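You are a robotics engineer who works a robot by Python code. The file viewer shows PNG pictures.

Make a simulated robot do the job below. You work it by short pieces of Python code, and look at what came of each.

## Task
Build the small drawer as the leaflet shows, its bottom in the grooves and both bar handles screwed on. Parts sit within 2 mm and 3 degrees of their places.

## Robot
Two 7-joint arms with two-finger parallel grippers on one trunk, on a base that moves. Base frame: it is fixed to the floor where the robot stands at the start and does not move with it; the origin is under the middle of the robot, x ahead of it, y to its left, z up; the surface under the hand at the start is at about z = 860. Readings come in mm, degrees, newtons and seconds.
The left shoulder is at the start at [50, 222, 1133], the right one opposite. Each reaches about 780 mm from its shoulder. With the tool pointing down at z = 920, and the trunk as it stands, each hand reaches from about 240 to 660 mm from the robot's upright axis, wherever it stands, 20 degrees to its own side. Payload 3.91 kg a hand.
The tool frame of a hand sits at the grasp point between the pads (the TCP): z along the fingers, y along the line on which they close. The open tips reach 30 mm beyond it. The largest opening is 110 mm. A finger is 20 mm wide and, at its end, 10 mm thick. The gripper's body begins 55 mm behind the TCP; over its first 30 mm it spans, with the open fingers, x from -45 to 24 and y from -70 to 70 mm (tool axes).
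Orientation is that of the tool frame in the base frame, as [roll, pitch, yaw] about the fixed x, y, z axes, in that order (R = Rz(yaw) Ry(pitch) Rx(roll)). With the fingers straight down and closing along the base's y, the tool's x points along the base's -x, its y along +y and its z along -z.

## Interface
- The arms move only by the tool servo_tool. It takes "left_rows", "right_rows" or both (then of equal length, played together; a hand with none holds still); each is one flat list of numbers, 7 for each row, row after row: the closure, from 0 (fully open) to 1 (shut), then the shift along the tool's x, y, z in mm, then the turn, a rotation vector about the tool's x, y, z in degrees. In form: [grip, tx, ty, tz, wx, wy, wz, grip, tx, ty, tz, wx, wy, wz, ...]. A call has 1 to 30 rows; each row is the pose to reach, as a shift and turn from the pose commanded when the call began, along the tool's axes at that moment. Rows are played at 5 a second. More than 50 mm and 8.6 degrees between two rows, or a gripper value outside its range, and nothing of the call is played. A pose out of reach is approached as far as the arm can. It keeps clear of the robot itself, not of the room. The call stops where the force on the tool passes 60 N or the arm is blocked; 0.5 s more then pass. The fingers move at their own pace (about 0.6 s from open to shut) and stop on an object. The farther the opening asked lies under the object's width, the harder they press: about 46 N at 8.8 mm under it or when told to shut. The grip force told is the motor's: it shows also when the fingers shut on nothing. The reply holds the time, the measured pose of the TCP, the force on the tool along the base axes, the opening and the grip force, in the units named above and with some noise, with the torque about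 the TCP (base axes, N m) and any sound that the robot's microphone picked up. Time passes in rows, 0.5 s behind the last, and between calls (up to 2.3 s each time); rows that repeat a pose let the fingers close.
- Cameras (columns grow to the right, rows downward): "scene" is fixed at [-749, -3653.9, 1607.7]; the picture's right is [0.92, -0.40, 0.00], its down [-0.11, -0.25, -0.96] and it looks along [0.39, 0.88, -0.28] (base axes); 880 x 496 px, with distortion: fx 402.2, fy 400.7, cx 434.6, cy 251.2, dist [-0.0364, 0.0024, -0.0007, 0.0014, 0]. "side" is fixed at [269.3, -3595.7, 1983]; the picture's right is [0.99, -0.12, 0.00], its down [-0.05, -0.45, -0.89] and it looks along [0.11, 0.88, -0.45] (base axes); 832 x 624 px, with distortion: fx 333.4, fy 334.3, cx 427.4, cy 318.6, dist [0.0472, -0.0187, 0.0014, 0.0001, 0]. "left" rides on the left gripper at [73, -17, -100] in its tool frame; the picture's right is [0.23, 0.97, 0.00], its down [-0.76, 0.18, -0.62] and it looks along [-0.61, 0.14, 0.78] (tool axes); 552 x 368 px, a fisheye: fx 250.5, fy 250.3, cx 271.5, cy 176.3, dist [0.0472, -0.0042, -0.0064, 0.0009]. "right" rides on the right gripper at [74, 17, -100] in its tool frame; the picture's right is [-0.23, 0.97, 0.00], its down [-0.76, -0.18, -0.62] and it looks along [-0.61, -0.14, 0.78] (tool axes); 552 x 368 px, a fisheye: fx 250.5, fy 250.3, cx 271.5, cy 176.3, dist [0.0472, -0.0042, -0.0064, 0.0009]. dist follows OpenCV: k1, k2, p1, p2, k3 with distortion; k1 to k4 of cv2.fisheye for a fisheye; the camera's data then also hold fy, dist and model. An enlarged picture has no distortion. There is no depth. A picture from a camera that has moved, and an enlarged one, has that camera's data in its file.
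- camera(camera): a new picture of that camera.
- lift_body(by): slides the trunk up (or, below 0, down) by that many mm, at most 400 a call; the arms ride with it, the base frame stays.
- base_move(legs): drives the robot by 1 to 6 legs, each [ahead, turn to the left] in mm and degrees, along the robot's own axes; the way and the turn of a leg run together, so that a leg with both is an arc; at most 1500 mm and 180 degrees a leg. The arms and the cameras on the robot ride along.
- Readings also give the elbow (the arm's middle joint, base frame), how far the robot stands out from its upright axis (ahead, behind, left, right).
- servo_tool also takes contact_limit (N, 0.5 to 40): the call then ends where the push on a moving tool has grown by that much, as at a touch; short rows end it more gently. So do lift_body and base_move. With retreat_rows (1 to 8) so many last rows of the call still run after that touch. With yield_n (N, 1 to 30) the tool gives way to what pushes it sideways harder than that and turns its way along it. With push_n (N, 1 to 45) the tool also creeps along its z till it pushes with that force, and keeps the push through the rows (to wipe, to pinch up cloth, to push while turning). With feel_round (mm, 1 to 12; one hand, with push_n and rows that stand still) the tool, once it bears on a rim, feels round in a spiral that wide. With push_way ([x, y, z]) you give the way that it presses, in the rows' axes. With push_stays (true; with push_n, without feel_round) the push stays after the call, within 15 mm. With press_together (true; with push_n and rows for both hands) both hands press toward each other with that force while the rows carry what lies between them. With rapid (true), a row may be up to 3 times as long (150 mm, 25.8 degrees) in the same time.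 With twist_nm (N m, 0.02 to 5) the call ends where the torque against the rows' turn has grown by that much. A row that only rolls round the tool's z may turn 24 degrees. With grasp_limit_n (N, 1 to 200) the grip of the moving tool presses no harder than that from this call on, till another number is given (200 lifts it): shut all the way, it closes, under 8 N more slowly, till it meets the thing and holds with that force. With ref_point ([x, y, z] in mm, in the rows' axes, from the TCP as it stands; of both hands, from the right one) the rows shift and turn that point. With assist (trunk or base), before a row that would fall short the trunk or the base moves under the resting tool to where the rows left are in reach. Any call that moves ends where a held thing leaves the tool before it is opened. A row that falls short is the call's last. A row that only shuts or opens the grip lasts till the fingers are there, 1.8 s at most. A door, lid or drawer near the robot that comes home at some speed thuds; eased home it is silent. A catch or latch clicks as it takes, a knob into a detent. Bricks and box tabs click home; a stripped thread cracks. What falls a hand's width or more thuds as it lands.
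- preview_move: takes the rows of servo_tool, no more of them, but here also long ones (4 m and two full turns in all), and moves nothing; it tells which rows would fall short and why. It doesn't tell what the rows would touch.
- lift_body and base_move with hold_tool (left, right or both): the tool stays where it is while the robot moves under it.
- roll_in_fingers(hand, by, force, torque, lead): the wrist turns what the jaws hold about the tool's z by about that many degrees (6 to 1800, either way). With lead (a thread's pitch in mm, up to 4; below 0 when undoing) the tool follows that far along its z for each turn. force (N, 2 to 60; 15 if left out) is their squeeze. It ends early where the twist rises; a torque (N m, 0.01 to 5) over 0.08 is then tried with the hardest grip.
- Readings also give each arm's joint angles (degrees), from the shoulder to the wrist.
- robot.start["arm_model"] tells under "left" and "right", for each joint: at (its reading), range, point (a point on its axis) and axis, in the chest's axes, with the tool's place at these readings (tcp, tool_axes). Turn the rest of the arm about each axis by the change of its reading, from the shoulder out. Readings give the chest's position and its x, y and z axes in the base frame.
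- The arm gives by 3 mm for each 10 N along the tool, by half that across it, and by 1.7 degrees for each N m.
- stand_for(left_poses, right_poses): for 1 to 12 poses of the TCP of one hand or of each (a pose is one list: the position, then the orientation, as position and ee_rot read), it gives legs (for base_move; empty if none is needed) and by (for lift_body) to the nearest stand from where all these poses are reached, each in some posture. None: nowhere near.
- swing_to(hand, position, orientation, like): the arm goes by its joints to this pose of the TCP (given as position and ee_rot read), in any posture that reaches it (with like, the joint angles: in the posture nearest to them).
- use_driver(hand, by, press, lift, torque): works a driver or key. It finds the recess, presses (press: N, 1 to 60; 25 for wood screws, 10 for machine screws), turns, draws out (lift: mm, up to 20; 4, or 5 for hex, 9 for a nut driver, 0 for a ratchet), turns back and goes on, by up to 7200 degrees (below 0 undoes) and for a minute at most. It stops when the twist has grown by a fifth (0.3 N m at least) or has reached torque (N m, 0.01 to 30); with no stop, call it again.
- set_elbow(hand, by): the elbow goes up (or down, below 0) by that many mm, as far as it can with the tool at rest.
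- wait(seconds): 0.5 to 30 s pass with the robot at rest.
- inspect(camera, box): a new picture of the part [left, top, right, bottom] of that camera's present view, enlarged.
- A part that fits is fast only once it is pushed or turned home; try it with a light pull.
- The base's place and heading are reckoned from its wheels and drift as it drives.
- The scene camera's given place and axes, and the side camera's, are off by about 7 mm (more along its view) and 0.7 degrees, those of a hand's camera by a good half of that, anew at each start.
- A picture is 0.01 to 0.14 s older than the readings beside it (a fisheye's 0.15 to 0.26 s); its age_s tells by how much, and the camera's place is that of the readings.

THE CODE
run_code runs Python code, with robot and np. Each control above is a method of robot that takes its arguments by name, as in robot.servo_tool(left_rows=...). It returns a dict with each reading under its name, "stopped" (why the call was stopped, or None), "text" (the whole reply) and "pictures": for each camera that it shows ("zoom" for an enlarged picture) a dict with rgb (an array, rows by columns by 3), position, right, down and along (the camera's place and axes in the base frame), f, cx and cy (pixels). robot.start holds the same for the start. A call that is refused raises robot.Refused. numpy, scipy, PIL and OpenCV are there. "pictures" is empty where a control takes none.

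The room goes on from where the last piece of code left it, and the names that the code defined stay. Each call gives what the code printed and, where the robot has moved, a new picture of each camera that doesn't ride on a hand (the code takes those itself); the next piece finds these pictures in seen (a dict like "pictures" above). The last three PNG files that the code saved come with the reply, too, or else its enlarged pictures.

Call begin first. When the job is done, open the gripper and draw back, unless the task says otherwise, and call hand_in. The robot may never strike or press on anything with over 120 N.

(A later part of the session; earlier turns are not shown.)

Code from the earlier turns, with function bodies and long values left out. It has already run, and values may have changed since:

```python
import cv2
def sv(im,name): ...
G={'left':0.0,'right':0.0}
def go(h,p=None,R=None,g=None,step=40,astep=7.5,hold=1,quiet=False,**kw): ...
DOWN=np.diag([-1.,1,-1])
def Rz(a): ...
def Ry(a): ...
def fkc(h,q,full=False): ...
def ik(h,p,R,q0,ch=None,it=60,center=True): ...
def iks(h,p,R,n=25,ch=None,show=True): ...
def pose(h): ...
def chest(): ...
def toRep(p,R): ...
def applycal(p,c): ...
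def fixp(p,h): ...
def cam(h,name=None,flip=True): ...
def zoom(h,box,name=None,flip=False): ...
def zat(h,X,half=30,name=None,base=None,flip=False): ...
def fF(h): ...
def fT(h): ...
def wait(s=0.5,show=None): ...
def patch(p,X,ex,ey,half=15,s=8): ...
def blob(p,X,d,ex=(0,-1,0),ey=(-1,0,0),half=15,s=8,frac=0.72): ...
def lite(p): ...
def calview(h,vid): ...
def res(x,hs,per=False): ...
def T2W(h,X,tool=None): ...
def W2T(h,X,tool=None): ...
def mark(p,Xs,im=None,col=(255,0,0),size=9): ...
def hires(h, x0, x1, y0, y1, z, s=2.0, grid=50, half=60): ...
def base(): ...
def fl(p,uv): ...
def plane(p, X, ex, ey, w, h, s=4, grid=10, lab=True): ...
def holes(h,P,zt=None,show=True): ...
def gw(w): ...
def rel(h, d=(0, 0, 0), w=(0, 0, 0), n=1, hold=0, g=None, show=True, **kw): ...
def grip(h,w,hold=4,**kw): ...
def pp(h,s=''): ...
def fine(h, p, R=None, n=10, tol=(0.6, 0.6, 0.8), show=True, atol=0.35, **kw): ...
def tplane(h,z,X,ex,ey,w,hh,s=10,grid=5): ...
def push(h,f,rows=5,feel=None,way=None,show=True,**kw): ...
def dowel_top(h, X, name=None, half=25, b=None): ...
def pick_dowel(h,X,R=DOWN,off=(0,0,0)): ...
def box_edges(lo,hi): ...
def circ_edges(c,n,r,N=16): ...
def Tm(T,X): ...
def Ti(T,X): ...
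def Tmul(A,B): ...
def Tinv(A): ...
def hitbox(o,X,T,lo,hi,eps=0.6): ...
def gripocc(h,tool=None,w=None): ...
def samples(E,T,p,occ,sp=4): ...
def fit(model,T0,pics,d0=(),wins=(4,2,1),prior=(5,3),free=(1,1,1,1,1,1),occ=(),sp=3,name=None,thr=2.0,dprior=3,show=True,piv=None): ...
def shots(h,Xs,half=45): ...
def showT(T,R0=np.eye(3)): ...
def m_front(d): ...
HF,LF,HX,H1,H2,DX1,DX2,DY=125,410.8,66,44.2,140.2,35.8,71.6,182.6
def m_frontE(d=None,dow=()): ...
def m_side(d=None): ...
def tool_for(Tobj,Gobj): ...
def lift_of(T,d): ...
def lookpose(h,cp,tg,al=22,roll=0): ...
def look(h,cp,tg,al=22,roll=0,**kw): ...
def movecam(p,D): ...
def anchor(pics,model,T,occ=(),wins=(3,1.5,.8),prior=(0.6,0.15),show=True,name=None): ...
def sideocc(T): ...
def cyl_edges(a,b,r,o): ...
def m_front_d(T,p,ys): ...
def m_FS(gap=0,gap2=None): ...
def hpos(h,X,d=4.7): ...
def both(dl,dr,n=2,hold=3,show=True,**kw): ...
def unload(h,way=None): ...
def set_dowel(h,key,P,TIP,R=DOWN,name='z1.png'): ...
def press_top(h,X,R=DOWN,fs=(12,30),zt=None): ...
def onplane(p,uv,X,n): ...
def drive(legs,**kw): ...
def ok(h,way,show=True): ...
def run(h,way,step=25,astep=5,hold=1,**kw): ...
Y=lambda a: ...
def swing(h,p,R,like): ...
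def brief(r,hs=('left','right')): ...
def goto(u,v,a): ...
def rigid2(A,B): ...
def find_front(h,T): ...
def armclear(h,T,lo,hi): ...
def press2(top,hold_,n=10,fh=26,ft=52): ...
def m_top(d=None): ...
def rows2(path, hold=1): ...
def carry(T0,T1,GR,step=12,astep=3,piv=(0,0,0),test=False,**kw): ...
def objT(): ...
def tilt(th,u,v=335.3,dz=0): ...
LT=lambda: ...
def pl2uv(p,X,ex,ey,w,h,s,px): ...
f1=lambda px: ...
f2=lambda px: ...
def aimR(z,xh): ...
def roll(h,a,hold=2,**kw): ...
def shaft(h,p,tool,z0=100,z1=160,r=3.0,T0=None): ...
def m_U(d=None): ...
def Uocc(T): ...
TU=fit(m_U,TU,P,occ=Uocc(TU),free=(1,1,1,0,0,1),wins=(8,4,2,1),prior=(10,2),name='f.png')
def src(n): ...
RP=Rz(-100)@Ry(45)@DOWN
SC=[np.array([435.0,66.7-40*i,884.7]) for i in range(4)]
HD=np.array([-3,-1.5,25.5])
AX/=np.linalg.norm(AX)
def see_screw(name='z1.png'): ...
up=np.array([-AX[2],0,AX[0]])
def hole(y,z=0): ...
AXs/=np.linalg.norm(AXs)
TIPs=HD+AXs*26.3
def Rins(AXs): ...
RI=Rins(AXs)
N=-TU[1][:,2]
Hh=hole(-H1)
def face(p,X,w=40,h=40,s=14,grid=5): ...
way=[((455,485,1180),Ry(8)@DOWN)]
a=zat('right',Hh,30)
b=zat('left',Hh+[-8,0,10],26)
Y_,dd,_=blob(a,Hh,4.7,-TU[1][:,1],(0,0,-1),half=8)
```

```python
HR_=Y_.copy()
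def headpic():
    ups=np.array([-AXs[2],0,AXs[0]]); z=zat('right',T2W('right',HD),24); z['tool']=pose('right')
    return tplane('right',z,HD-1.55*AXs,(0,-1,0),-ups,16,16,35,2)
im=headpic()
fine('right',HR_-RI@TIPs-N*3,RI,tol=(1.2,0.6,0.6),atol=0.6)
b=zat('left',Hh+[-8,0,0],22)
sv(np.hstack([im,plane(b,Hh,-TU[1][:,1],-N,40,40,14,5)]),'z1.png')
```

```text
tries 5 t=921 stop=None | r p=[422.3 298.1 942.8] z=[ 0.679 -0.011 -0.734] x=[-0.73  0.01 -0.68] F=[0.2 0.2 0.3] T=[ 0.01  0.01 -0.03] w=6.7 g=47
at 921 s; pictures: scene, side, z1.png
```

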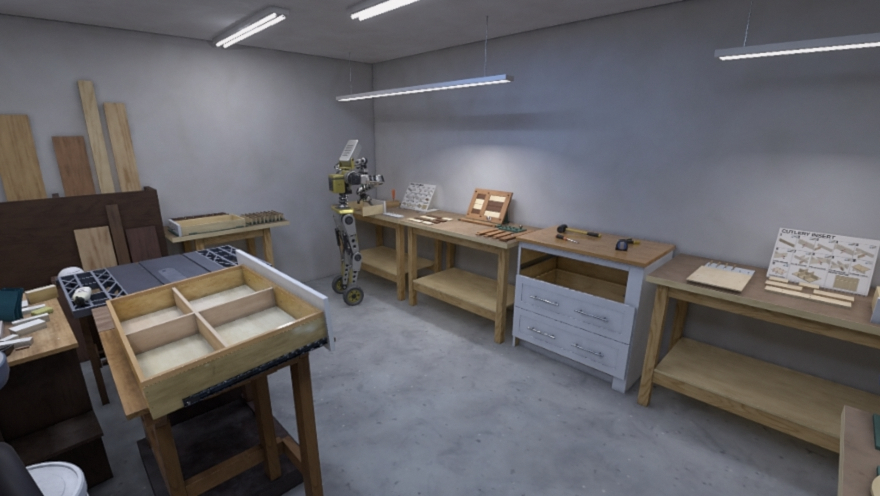

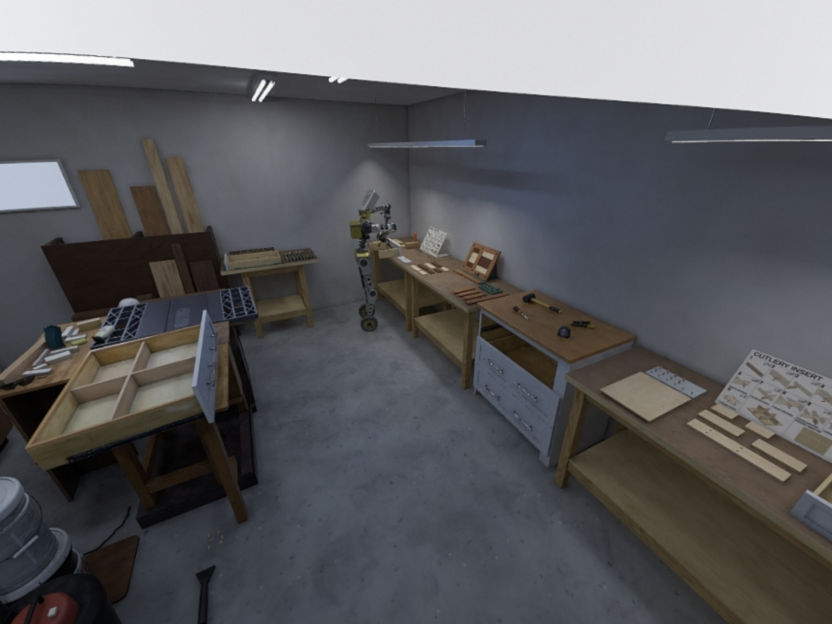

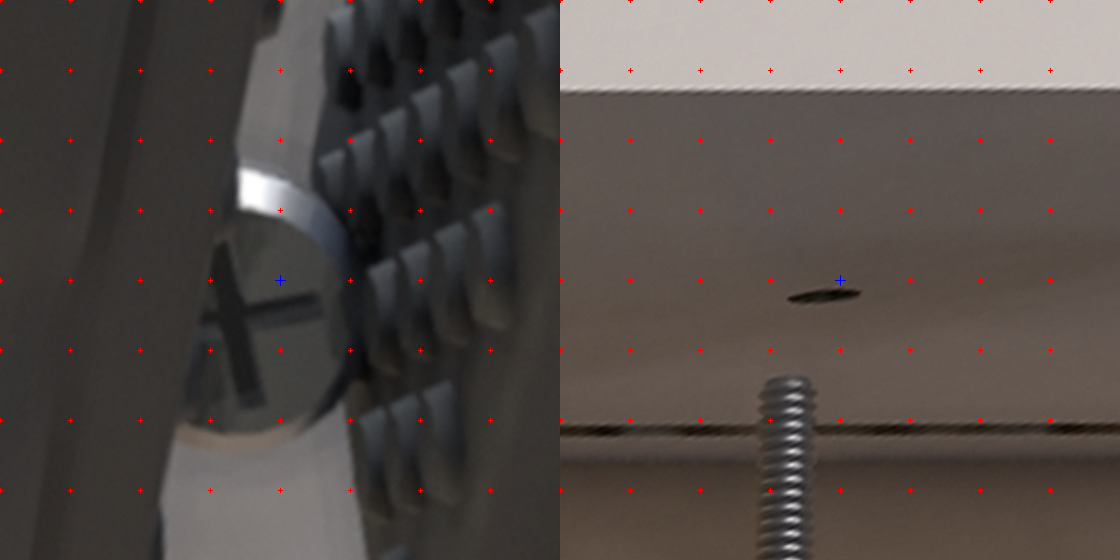

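```python
ups=np.array([-AXs[2],0,AXs[0]])
HD1=HD+[0,1.3,0]-1.15*ups; TIPs=HD1+AXs*24+[0,0.3,0]
fine('right',HR_-RI@TIPs-N*2,RI,tol=(1.0,0.5,0.5),atol=0.6)
b=zat('left',Hh+[-8,0,0],22)
sv(plane(b,Hh,-TU[1][:,1],-N,40,40,14,5),'z1.png'); print(T2W('right',TIPs)-HR_)
```

```text
tries 7 t=927 stop=None | r p=[426.5 297.3 944.8] z=[ 0.679 -0.013 -0.734] x=[-0.73  0.01 -0.68] F=[ 0.5 -0.8  0.2] T=[ 0.03  0.01 -0.01] w=6.7 g=46
[-1.18  0.26  0.44]
at 927 s; pictures: scene, side, z1.png
```

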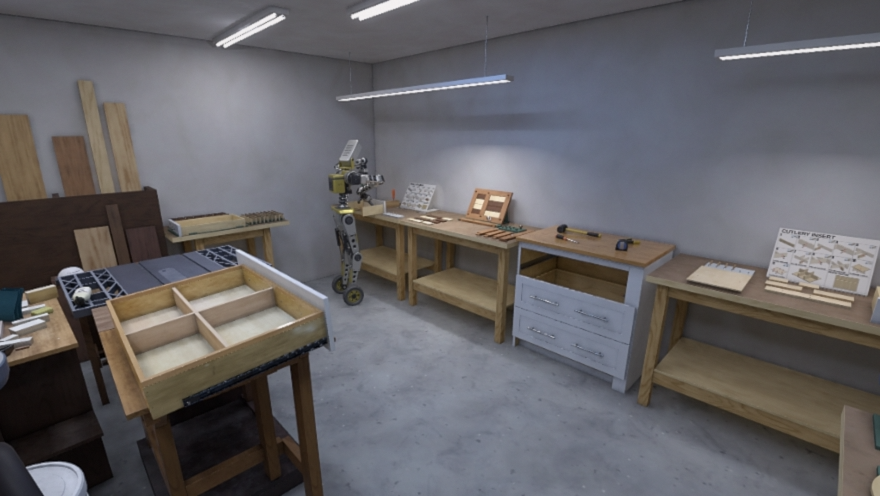

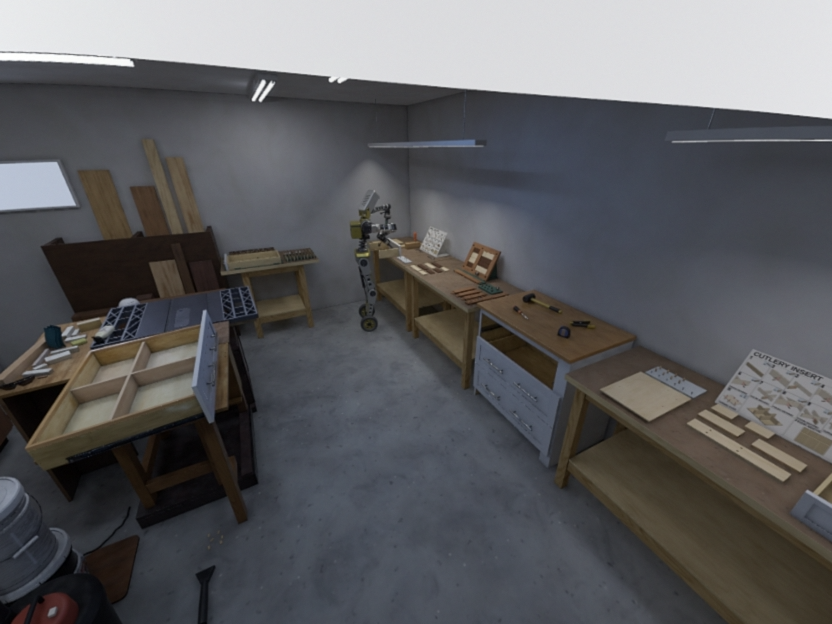

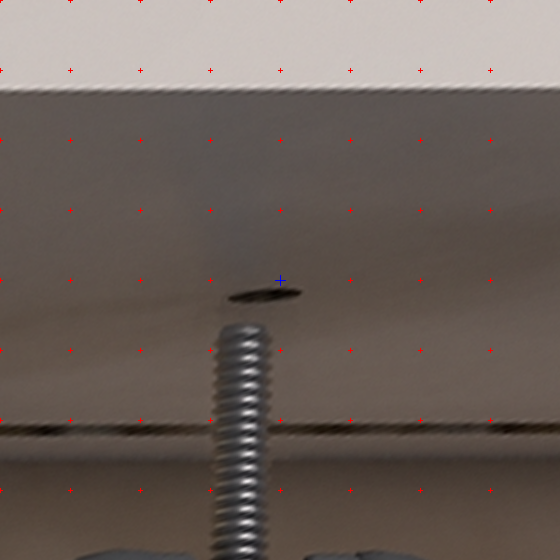

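```python
rel('right',(0,-1.4,0),hold=2)
b=zat('left',Hh+[-8,0,0],22)
sv(plane(b,Hh,-TU[1][:,1],-N,40,40,14,5),'z1.png'); print(T2W('right',TIPs)-HR_)
```

```text
t=928 stop=None | r p=[426.4 295.8 943.8] z=[ 0.679 -0.013 -0.734] x=[-0.73  0.01 -0.68] F=[0.4 0.4 1.1] T=[-0.01  0.01  0.04] w=6.7 g=46
[-1.28 -1.2  -0.56]
at 928 s; pictures: scene, side, z1.png
```

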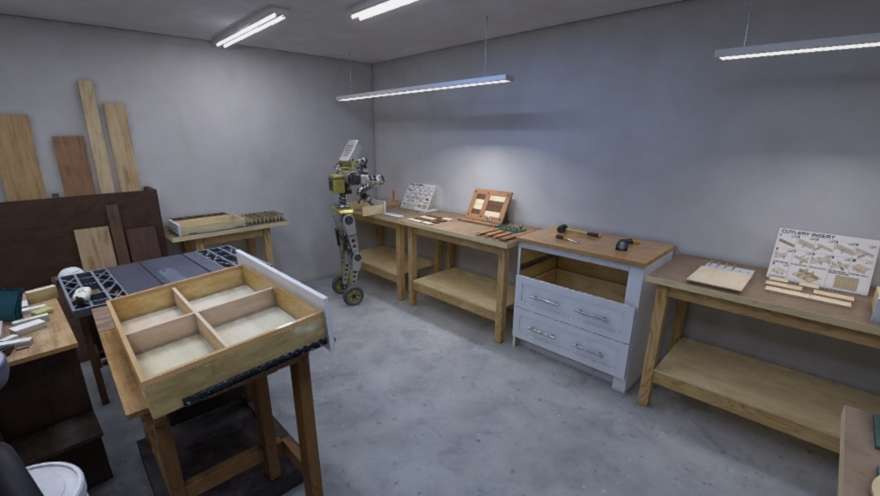

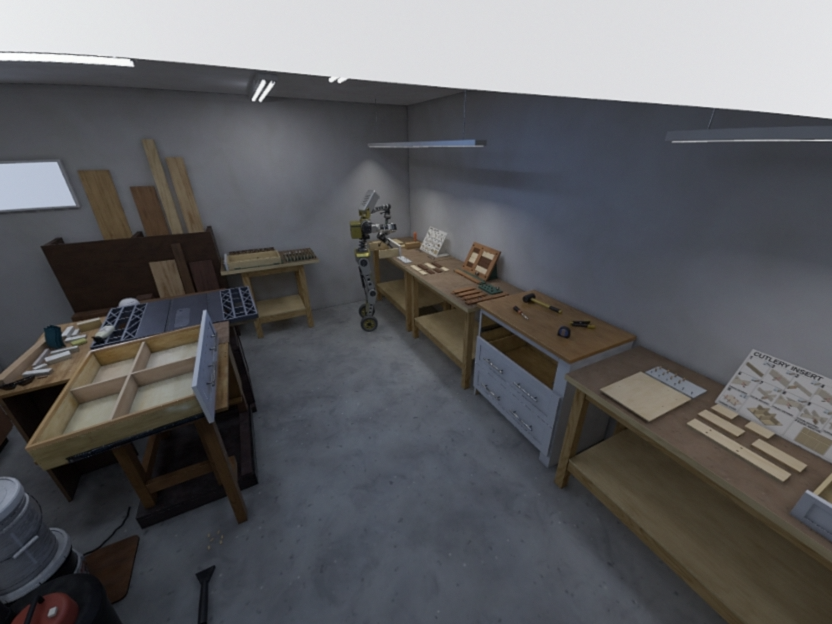

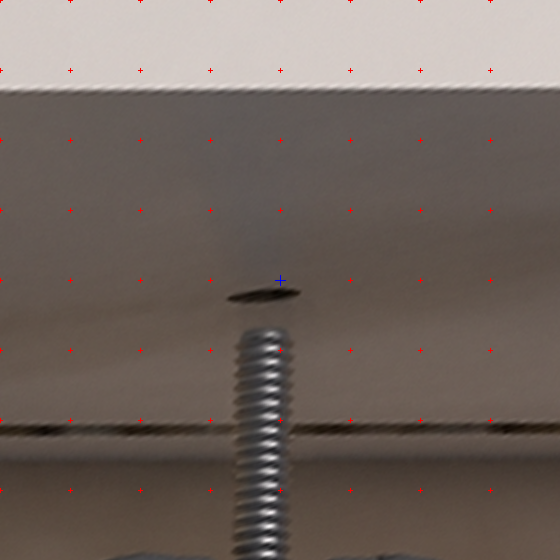

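```python
push('right',2,rows=4,way=N)
b=zat('left',Hh+[-8,0,0],22)
sv(plane(b,Hh,-TU[1][:,1],-N,40,40,14,5),'z1.png'); print(T2W('right',TIPs)-HR_)
```

```text
t=929 stop=None | r p=[429.2 295.6 943.5] z=[ 0.679 -0.013 -0.734] x=[-0.73  0.01 -0.68] F=[-0.3  0.3  0.8] T=[-0.02  0.02 -0.01] w=6.7 g=46
[ 1.53 -1.37 -0.86]
at 929 s; pictures: scene, side, z1.png
```

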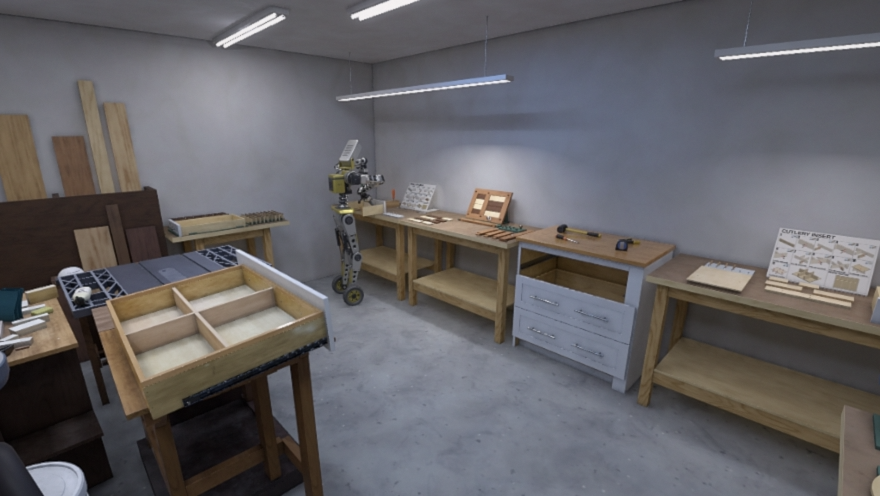

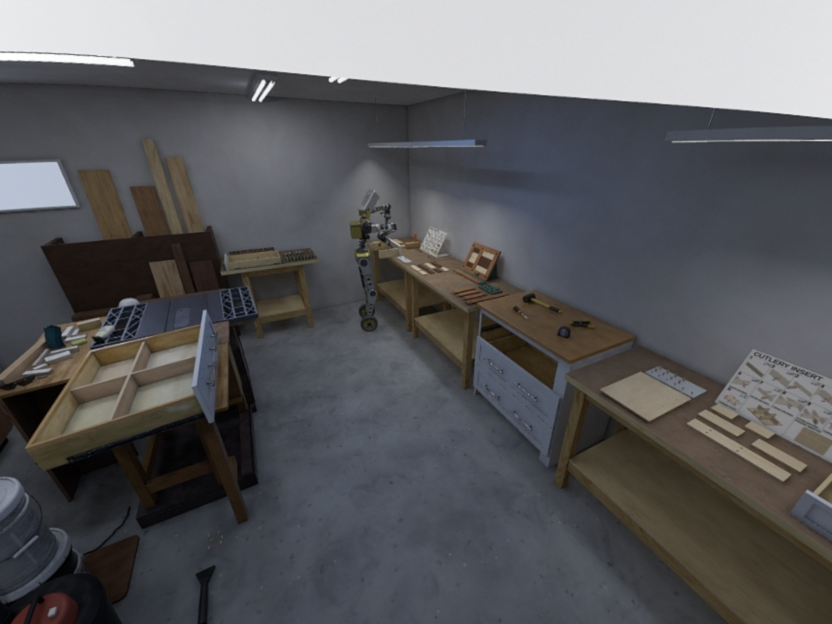

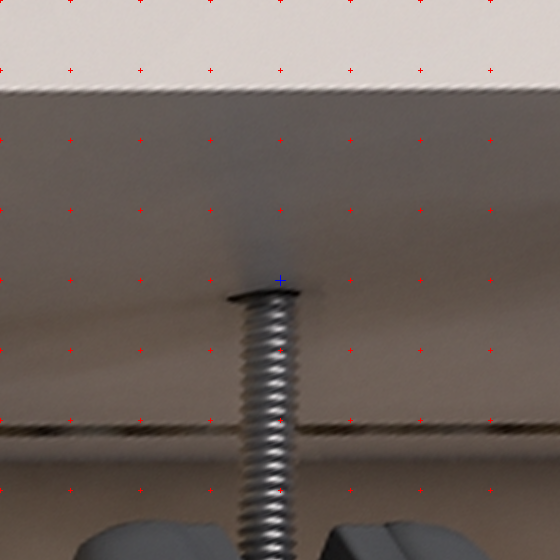

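```python
push('right',2.5,rows=8,way=N)
b=zat('left',Hh+[-8,0,0],22)
sv(plane(b,Hh,-TU[1][:,1],-N,40,40,14,5),'z1.png'); print(T2W('right',TIPs)-HR_)
```

```text
t=930 stop=None | r p=[436.1 296.  944. ] z=[ 0.678 -0.013 -0.735] x=[-0.73  0.01 -0.68] F=[-1.3  0.4 -1.4] T=[-0.02  0.03  0.  ] w=6.7 g=46
[ 8.44 -1.02 -0.44]
at 931 s; pictures: scene, side, z1.png
```

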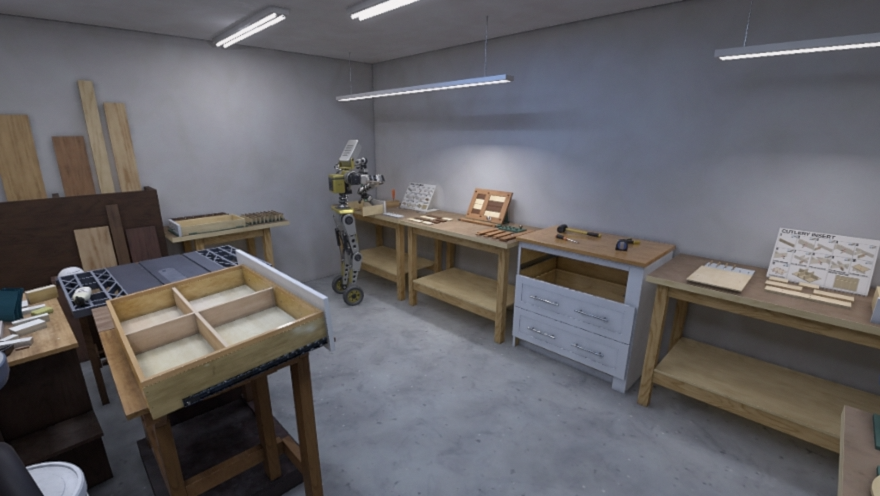

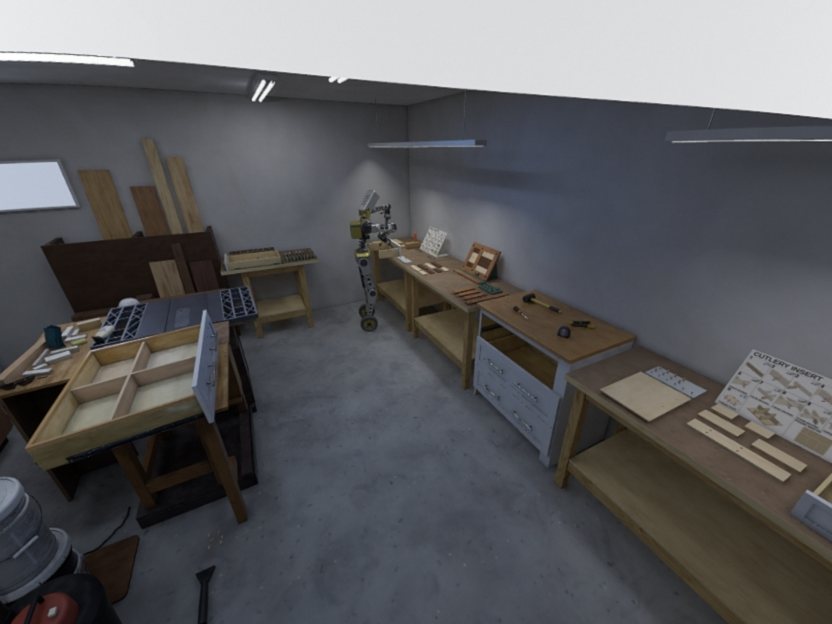

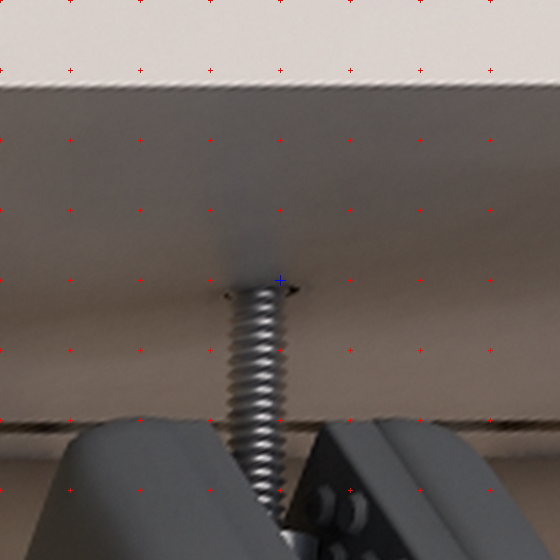

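```python
push('right',2.5,rows=10,way=N)
b=zat('left',Hh+[-8,0,0],22)
sv(plane(b,Hh,-TU[1][:,1],-N,40,40,14,5),'z1.png'); print(T2W('right',TIPs)-HR_)
```

```text
t=933 stop=None | r p=[442.5 295.6 942.7] z=[ 0.673 -0.011 -0.74 ] x=[-0.74  0.02 -0.67] F=[-1.4 -1.  -0.9] T=[0.   0.06 0.01] w=6.7 g=46
[14.66 -1.34 -2.04]
at 933 s; pictures: scene, side, z1.png
```

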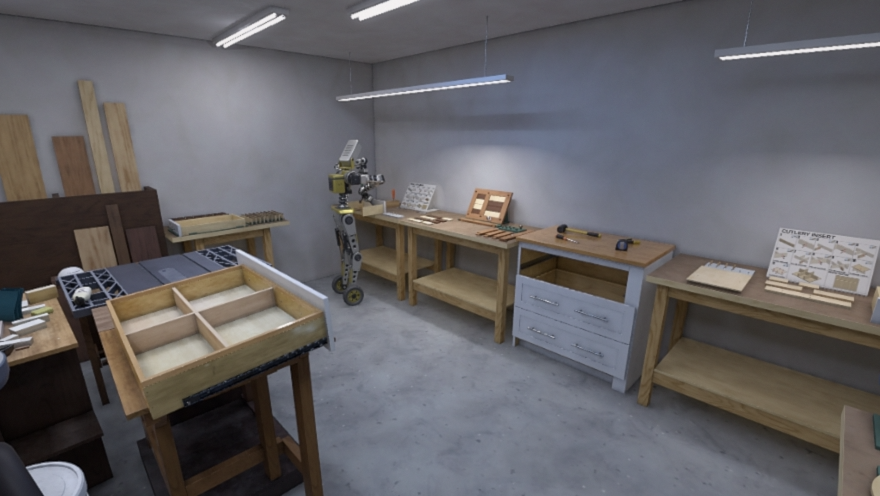

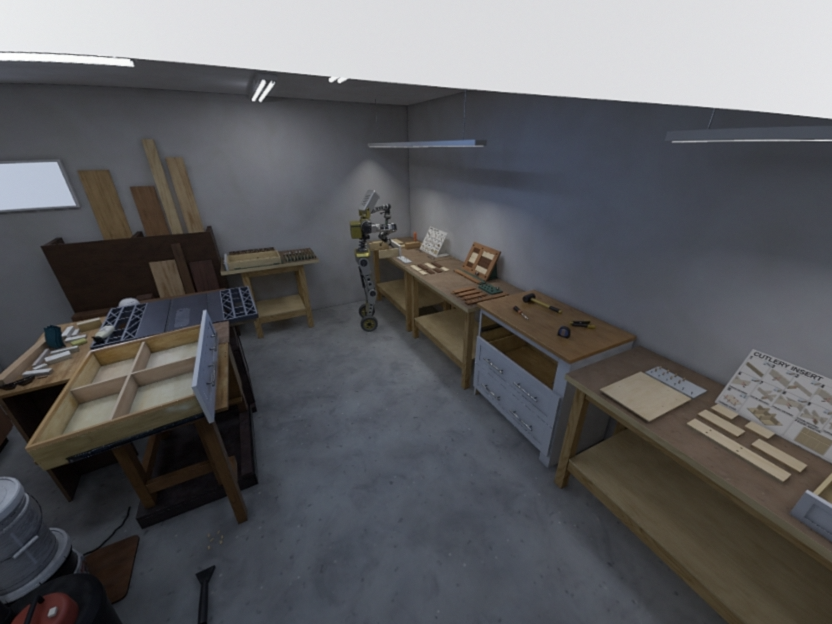

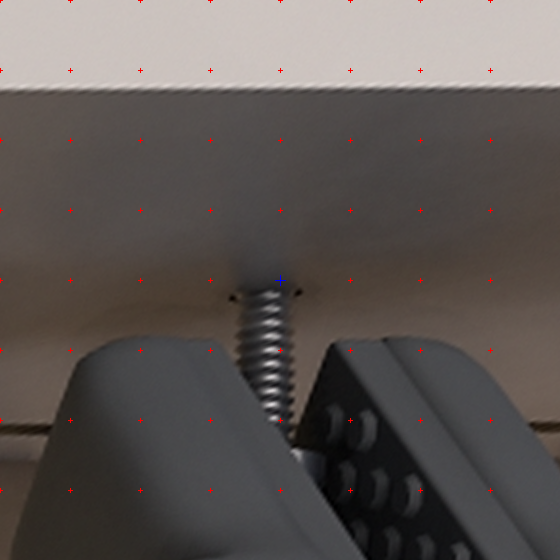

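```python
push('right',2.5,rows=6,way=N); print(T2W('right',TIPs)-HR_)
b0=zat('left',Hh+[-8,0,0],22)
grip('right',18)
rel('right',-N*25+[0,0,12],n=3,hold=1); rel('right',(0,0,40),n=2,hold=2)
b=zat('left',Hh+[-8,0,0],22); a=zat('right',Hh,24)
sv(np.hstack([plane(x,Hh,-TU[1][:,1],-N,40,40,10,5) for x in (b0,b)]+[face(a,Hh,s=10)]),'z1.png')
```

```text
t=934 stop=None | r p=[445.6 295.7 944.4] z=[ 0.673 -0.011 -0.74 ] x=[-0.74  0.02 -0.67] F=[-1.8 -0.5 -1.5] T=[0.02 0.08 0.02] w=6.7 g=46
[17.8  -1.2  -0.34]
t=936 stop=None | r p=[443.6 296.6 945.4] z=[ 0.676 -0.009 -0.737] x=[-0.74  0.01 -0.68] F=[0.9 0.2 0.6] T=[0.01 0.01 0.03] w=17.5 g=0
t=937 stop=None | r p=[419.7 295.5 956.7] z=[ 0.676 -0.009 -0.737] x=[-0.74  0.01 -0.68] F=[-0.2  0.7  0.4] T=[0.   0.03 0.02] w=17.5 g=0
t=938 stop=None | r p=[418.5 295.8 996.5] z=[ 0.676 -0.009 -0.737] x=[-0.74  0.01 -0.68] F=[ 0.1  0.5 -0.1] T=[ 0.02  0.02 -0.03] w=17.5 g=0
at 938 s; pictures: scene, side, z1.png
```

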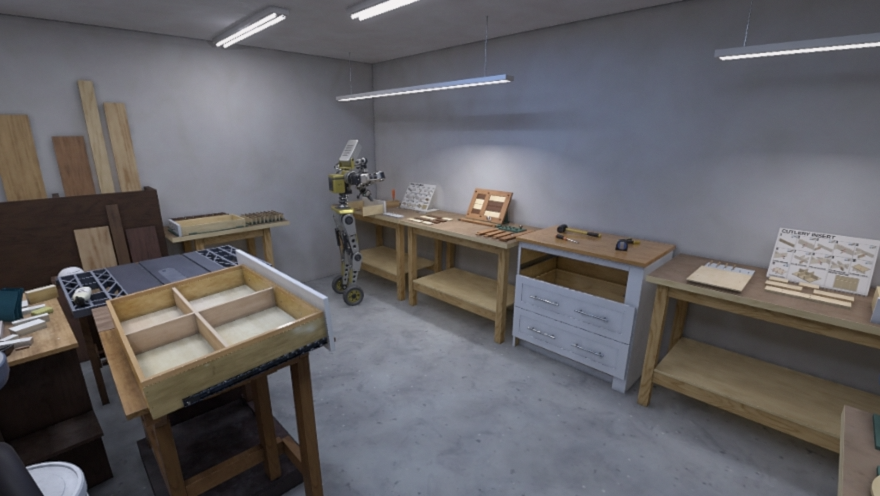

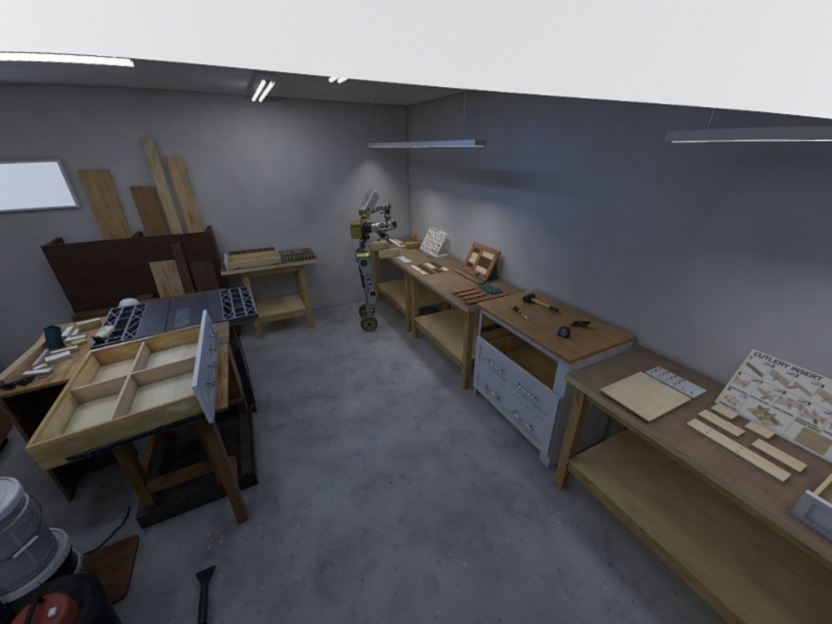

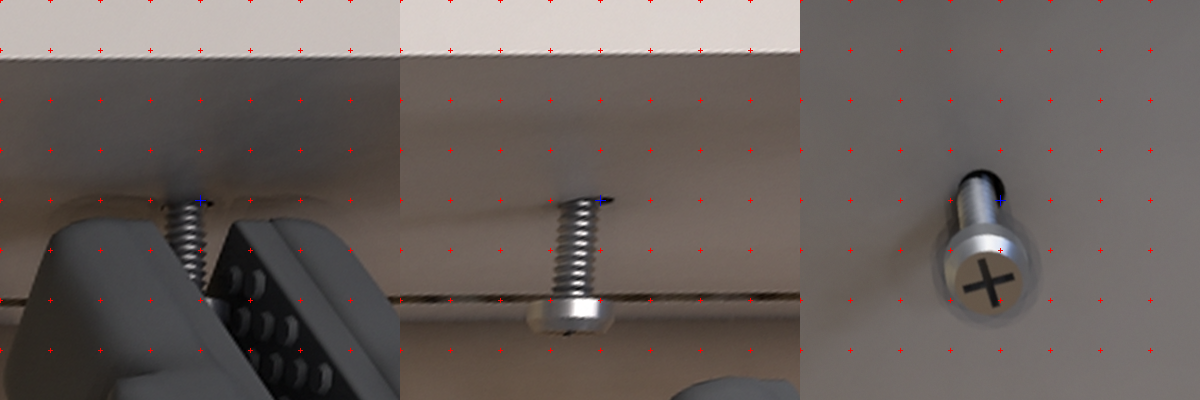

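```python
def to_tray(X):
    p,R=pose('right')
    way=[(np.array([p[0],p[1],1060]),R),((440,130,1075),Rz(-50)@DOWN),((434,X[1]-15,1020),RP),(X-RP@HD+[0,0,25],RP)]
    G['right']=gw(18)
    if ok('right',way): run('right',way,hold=1)
def headtop(X,name='z1.png'):
    fine('right',X-RP@HD+[0,0,10],RP,tol=(1.2,1.2,1.5),atol=0.6,n=4)
    z=zat('right',X,28); im=plane(z,X+[0,0,1.6],(0,-1,0),(-1,0,0),24,24,20,0)
    g=cv2.GaussianBlur(im.astype(np.float32).mean(2),(0,0),1.5); m=(g>np.percentile(g,99)*0.93).astype(np.uint8)
    n,lab,st,ce=cv2.connectedComponentsWithStats(m); i=1+np.argmax(st[1:,4]); cs,_=cv2.findContours((lab==i).astype(np.uint8),cv2.RETR_EXTERNAL,cv2.CHAIN_APPROX_NONE)
    (cx,cy),rr=cv2.minEnclosingCircle(cs[0]); cv2.circle(im,(int(cx),int(cy)),int(rr),(255,0,0),1); sv(im,name)
    Y=X+np.array([-((cy+.5)/20-12),-((cx+.5)/20-12),0]); print('head',Y,'dia',rr/10); return Y
SC[1]=np.array([435.2,27.2,884.7])
to_tray(SC[1]); Y_=headtop(SC[1])
```

```text
every row is in reach
t=946 stop=None | r p=[431.7  14.1 929.3] z=[ 0.122  0.695 -0.708] x=[0.13 0.7  0.71] F=[1.4 0.6 0. ] T=[ 0.01 -0.   -0.01] w=17.5 g=0
[50.1, 56.2, -73.4, 102.6, -74.1, 51.5, -64.4]
tries 3 t=950 stop=None | r p=[434.5  10.2 916. ] z=[ 0.119  0.692 -0.712] x=[0.12 0.7  0.7 ] F=[ 0.4  0.7 -0.5] T=[-0.02  0.01  0.03] w=17.5 g=0
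head [436.42  25.6  884.7 ] dia 6.2091728210449215
at 950 s; pictures: scene, side, z1.png
```

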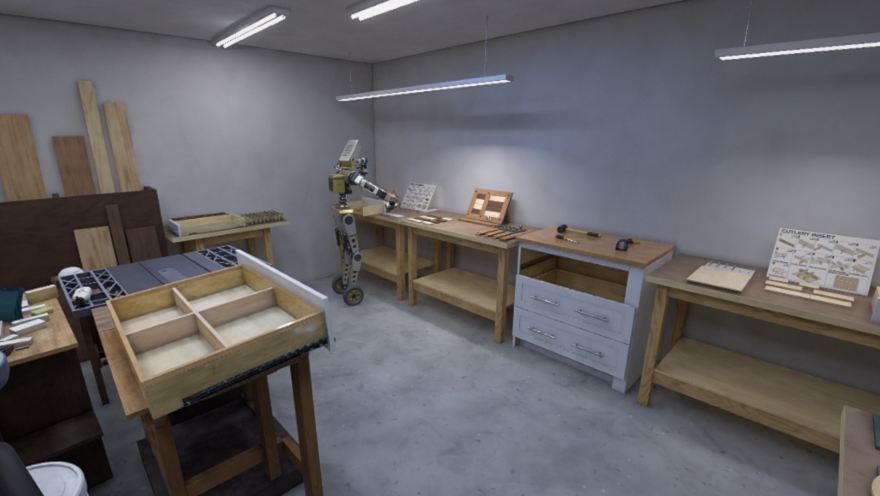

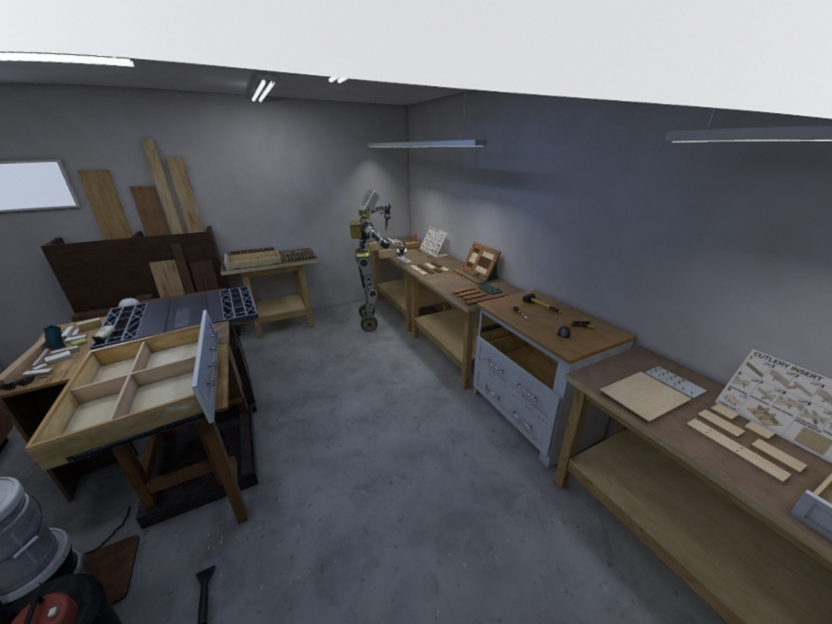

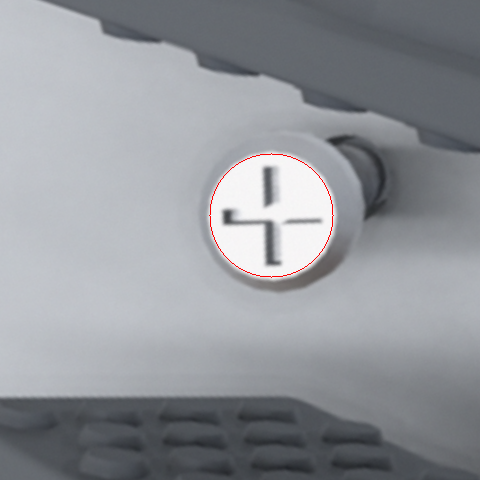

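```python
HD=np.array([-3,-0.6,25.5]); RI0=Rz(-0.96)@Ry(-45)@DOWN
def pick_screw(X):
    fine('right',X-RP@HD,RP,tol=(0.7,0.8,0.9),atol=0.6)
    grip('right',0); rel('right',(0,0,16),n=4,show=False); rel('right',(0,0,40),n=3,hold=1)
SC[1]=Y_; pick_screw(SC[1])
way=[((434,30,1060),RP),((440,120,1080),Rz(-50)@DOWN),((440,200,1075),Ry(-25)@DOWN),((425,270,1060),RI0)]
if ok('right',way): run('right',way,hold=2)
AXs=AX.copy(); z=see_screw(); sv(headpic(),'z2.png')
```

```text
tries 3 t=953 stop=None | r p=[434.3   9.9 905. ] z=[ 0.121  0.696 -0.708] x=[0.13 0.7  0.71] F=[ 0.3 -0.2 -0.5] T=[ 0.01 -0.04  0.  ] w=17.5 g=0
t=954 stop=None | r p=[434.4   9.9 905. ] z=[ 0.121  0.696 -0.708] x=[0.13 0.7  0.71] F=[0.1 0.1 0.2] T=[-0.    0.02  0.05] w=6.9 g=46
t=956 stop=None | r p=[434.3  10.3 962.1] z=[ 0.119  0.696 -0.708] x=[0.13 0.7  0.71] F=[ 0.1 -0.5  0.5] T=[-0.   -0.01  0.  ] w=6.9 g=46
every row is in reach
t=965 stop=None | r p=[ 424.2  268.9 1059.3] z=[ 0.703 -0.009 -0.711] x=[-0.71  0.01 -0.7 ] F=[0.4 0.4 0.1] T=[0.04 0.05 0.01] w=6.9 g=46
[94.3, -8.4, -101.8, 115.1, -132.4, 95.5, -65.0]
at 965 s; pictures: scene, side, z1.png, z2.png
```

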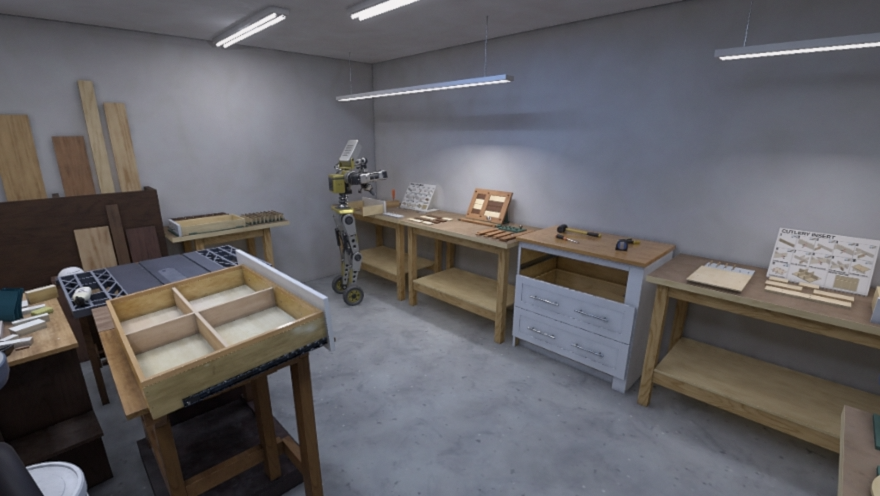

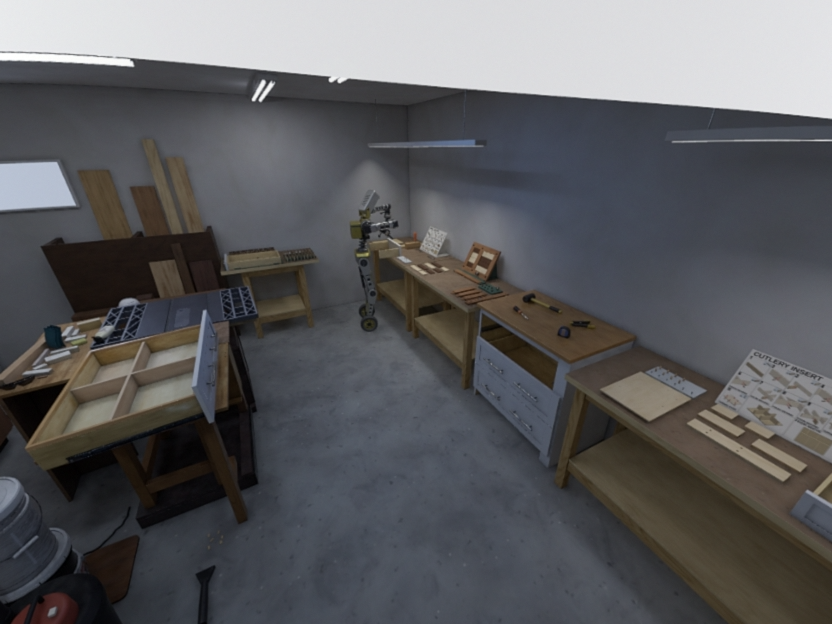

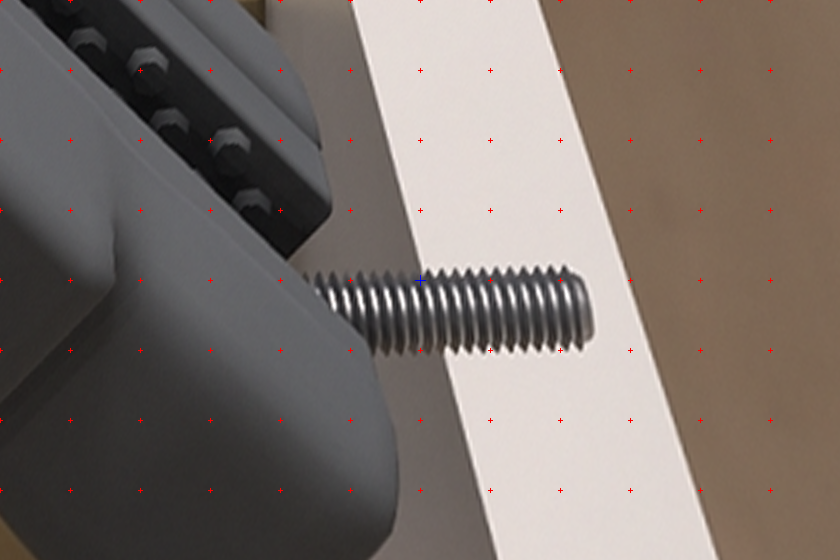

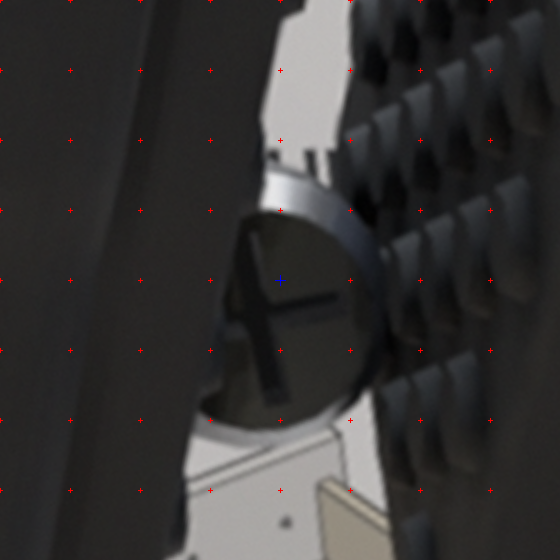

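```python
def line_up(y,slope,dy,dz):
    global AXs,TIPs,RI,Hh,HR_
    AXs=AX+slope*up; AXs/=np.linalg.norm(AXs); ups=np.array([-AXs[2],0,AXs[0]])
    TIPs=HD+[0,dy+1.0,0]+dz*ups+AXs*24; RI=Rins(AXs); Hh=hole(y)
    way=[(Hh-RI@TIPs-N*20+[0,0,90],RI),(Hh-RI@TIPs-N*12+[0,0,36],RI)]
    if not ok('right',way): return
    run('right',way,hold=3)
    a=zat('right',Hh,30); HR_,dd,im=blob(a,Hh,4.7,-TU[1][:,1],(0,0,-1),half=8); print('hole',HR_,dd)
    if HR_ is None: sv(face(a,Hh),'z1.png'); return
    fine('right',HR_-RI@TIPs-N*2.5,RI,tol=(1.0,0.5,0.5),atol=0.6)
def tipview(name='z1.png'):
    b=zat('left',Hh+[-8,0,0],22); im=plane(b,Hh,-TU[1][:,1],-N,40,40,14,5); sv(im,name); print(T2W('right',TIPs)-HR_); return im
line_up(-H2,0.021,0.5,-1.15)
way=[((455,410,1180),Ry(8)@DOWN)]
if ok('left',way): run('left',way,hold=3)
im=tipview()
```

```text
every row is in reach
t=968 stop=None | r p=[413.6 198.4 977.7] z=[ 0.705 -0.005 -0.71 ] x=[-0.71  0.01 -0.7 ] F=[-0.5 -0.8  0.4] T=[0.02 0.   0.  ] w=6.9 g=46
[88.7, 1.8, -116.7, 123.9, -146.8, 90.6, -58.2]
hole [469.58 199.85 926.49] 4.656700655643514
tries 3 t=972 stop=None | r p=[423.7 199.4 943.3] z=[ 0.698 -0.009 -0.716] x=[-0.72  0.02 -0.7 ] F=[0.3 0.1 0.5] T=[ 0.01 -0.03 -0.03] w=6.9 g=46
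every row is in reach
t=973 stop=None | l p=[ 456.2  411.5 1179.5] z=[-0.137 -0.002 -0.991] x=[-0.99 -0.    0.14] F=[-0.2  0.7 -0.7] T=[-0.    0.02  0.04] w=26.8 g=46
[126.4, 63.1, -106.2, 117.0, 119.2, -100.7, 66.2]
[-2.12 -0.2  -0.69]
at 973 s; pictures: scene, side, z1.png
```

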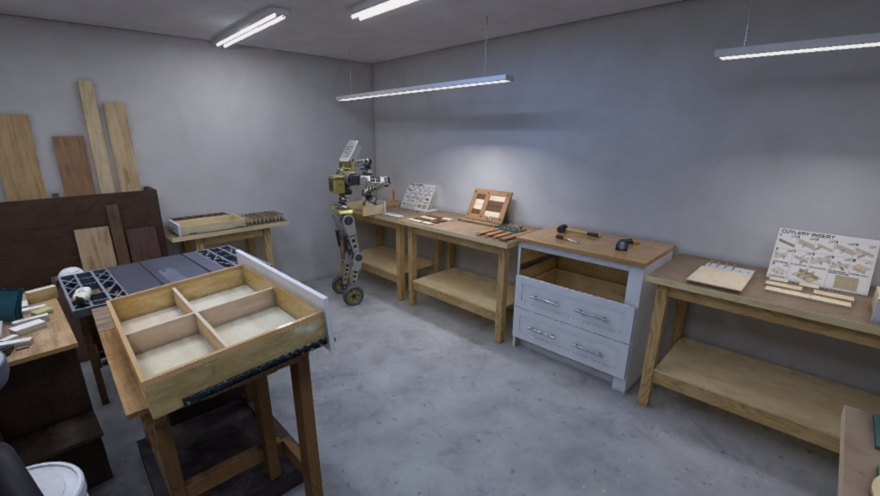

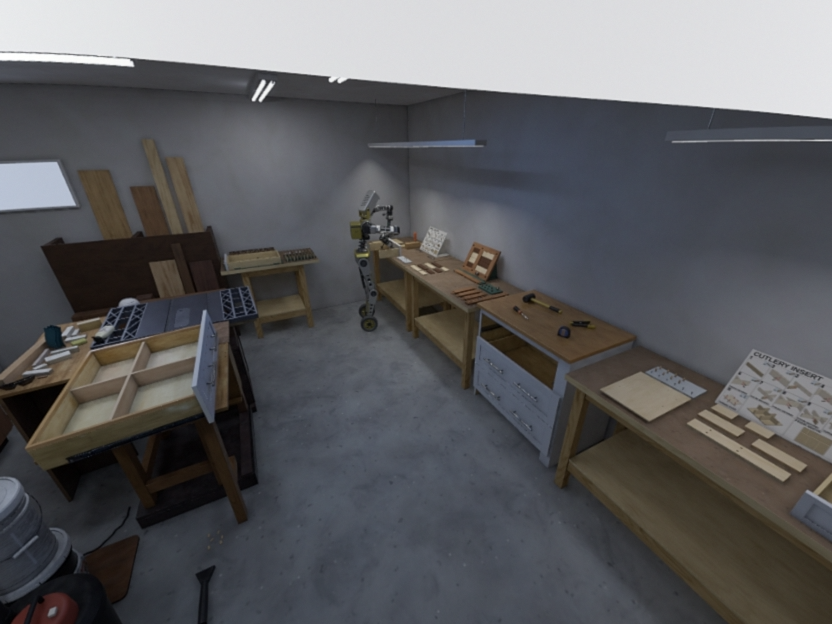

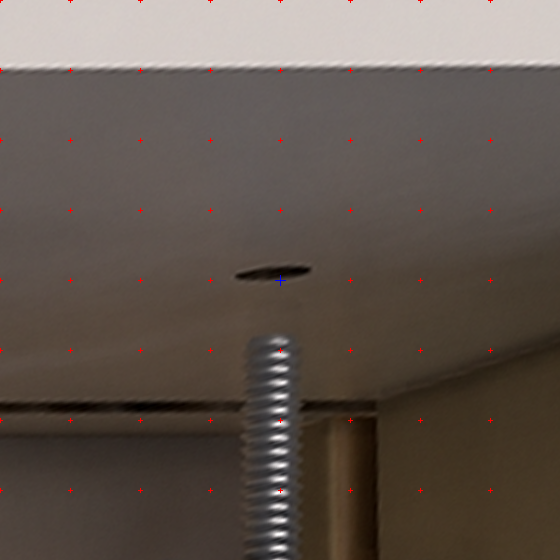

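```python
push('right',2.5,rows=10,way=N); i1=tipview()
push('right',2.5,rows=8,way=N); i2=tipview()
sv(np.hstack([i1,i2]),'z1.png')
```

```text
t=975 stop=None | r p=[435.  198.9 943.2] z=[ 0.697 -0.009 -0.717] x=[-0.72  0.02 -0.7 ] F=[ 0.3 -0.1  0.1] T=[-0.01 -0.01 -0.04] w=6.9 g=46
[ 9.32 -0.72 -0.7 ]
t=977 stop=None | r p=[442.6 200.  943.9] z=[ 0.698 -0.008 -0.716] x=[-0.72  0.01 -0.7 ] F=[-0.5  0.1  0.4] T=[0.02 0.   0.05] w=6.9 g=46
[16.98  0.42  0.08]
at 977 s; pictures: scene, side, z1.png
```

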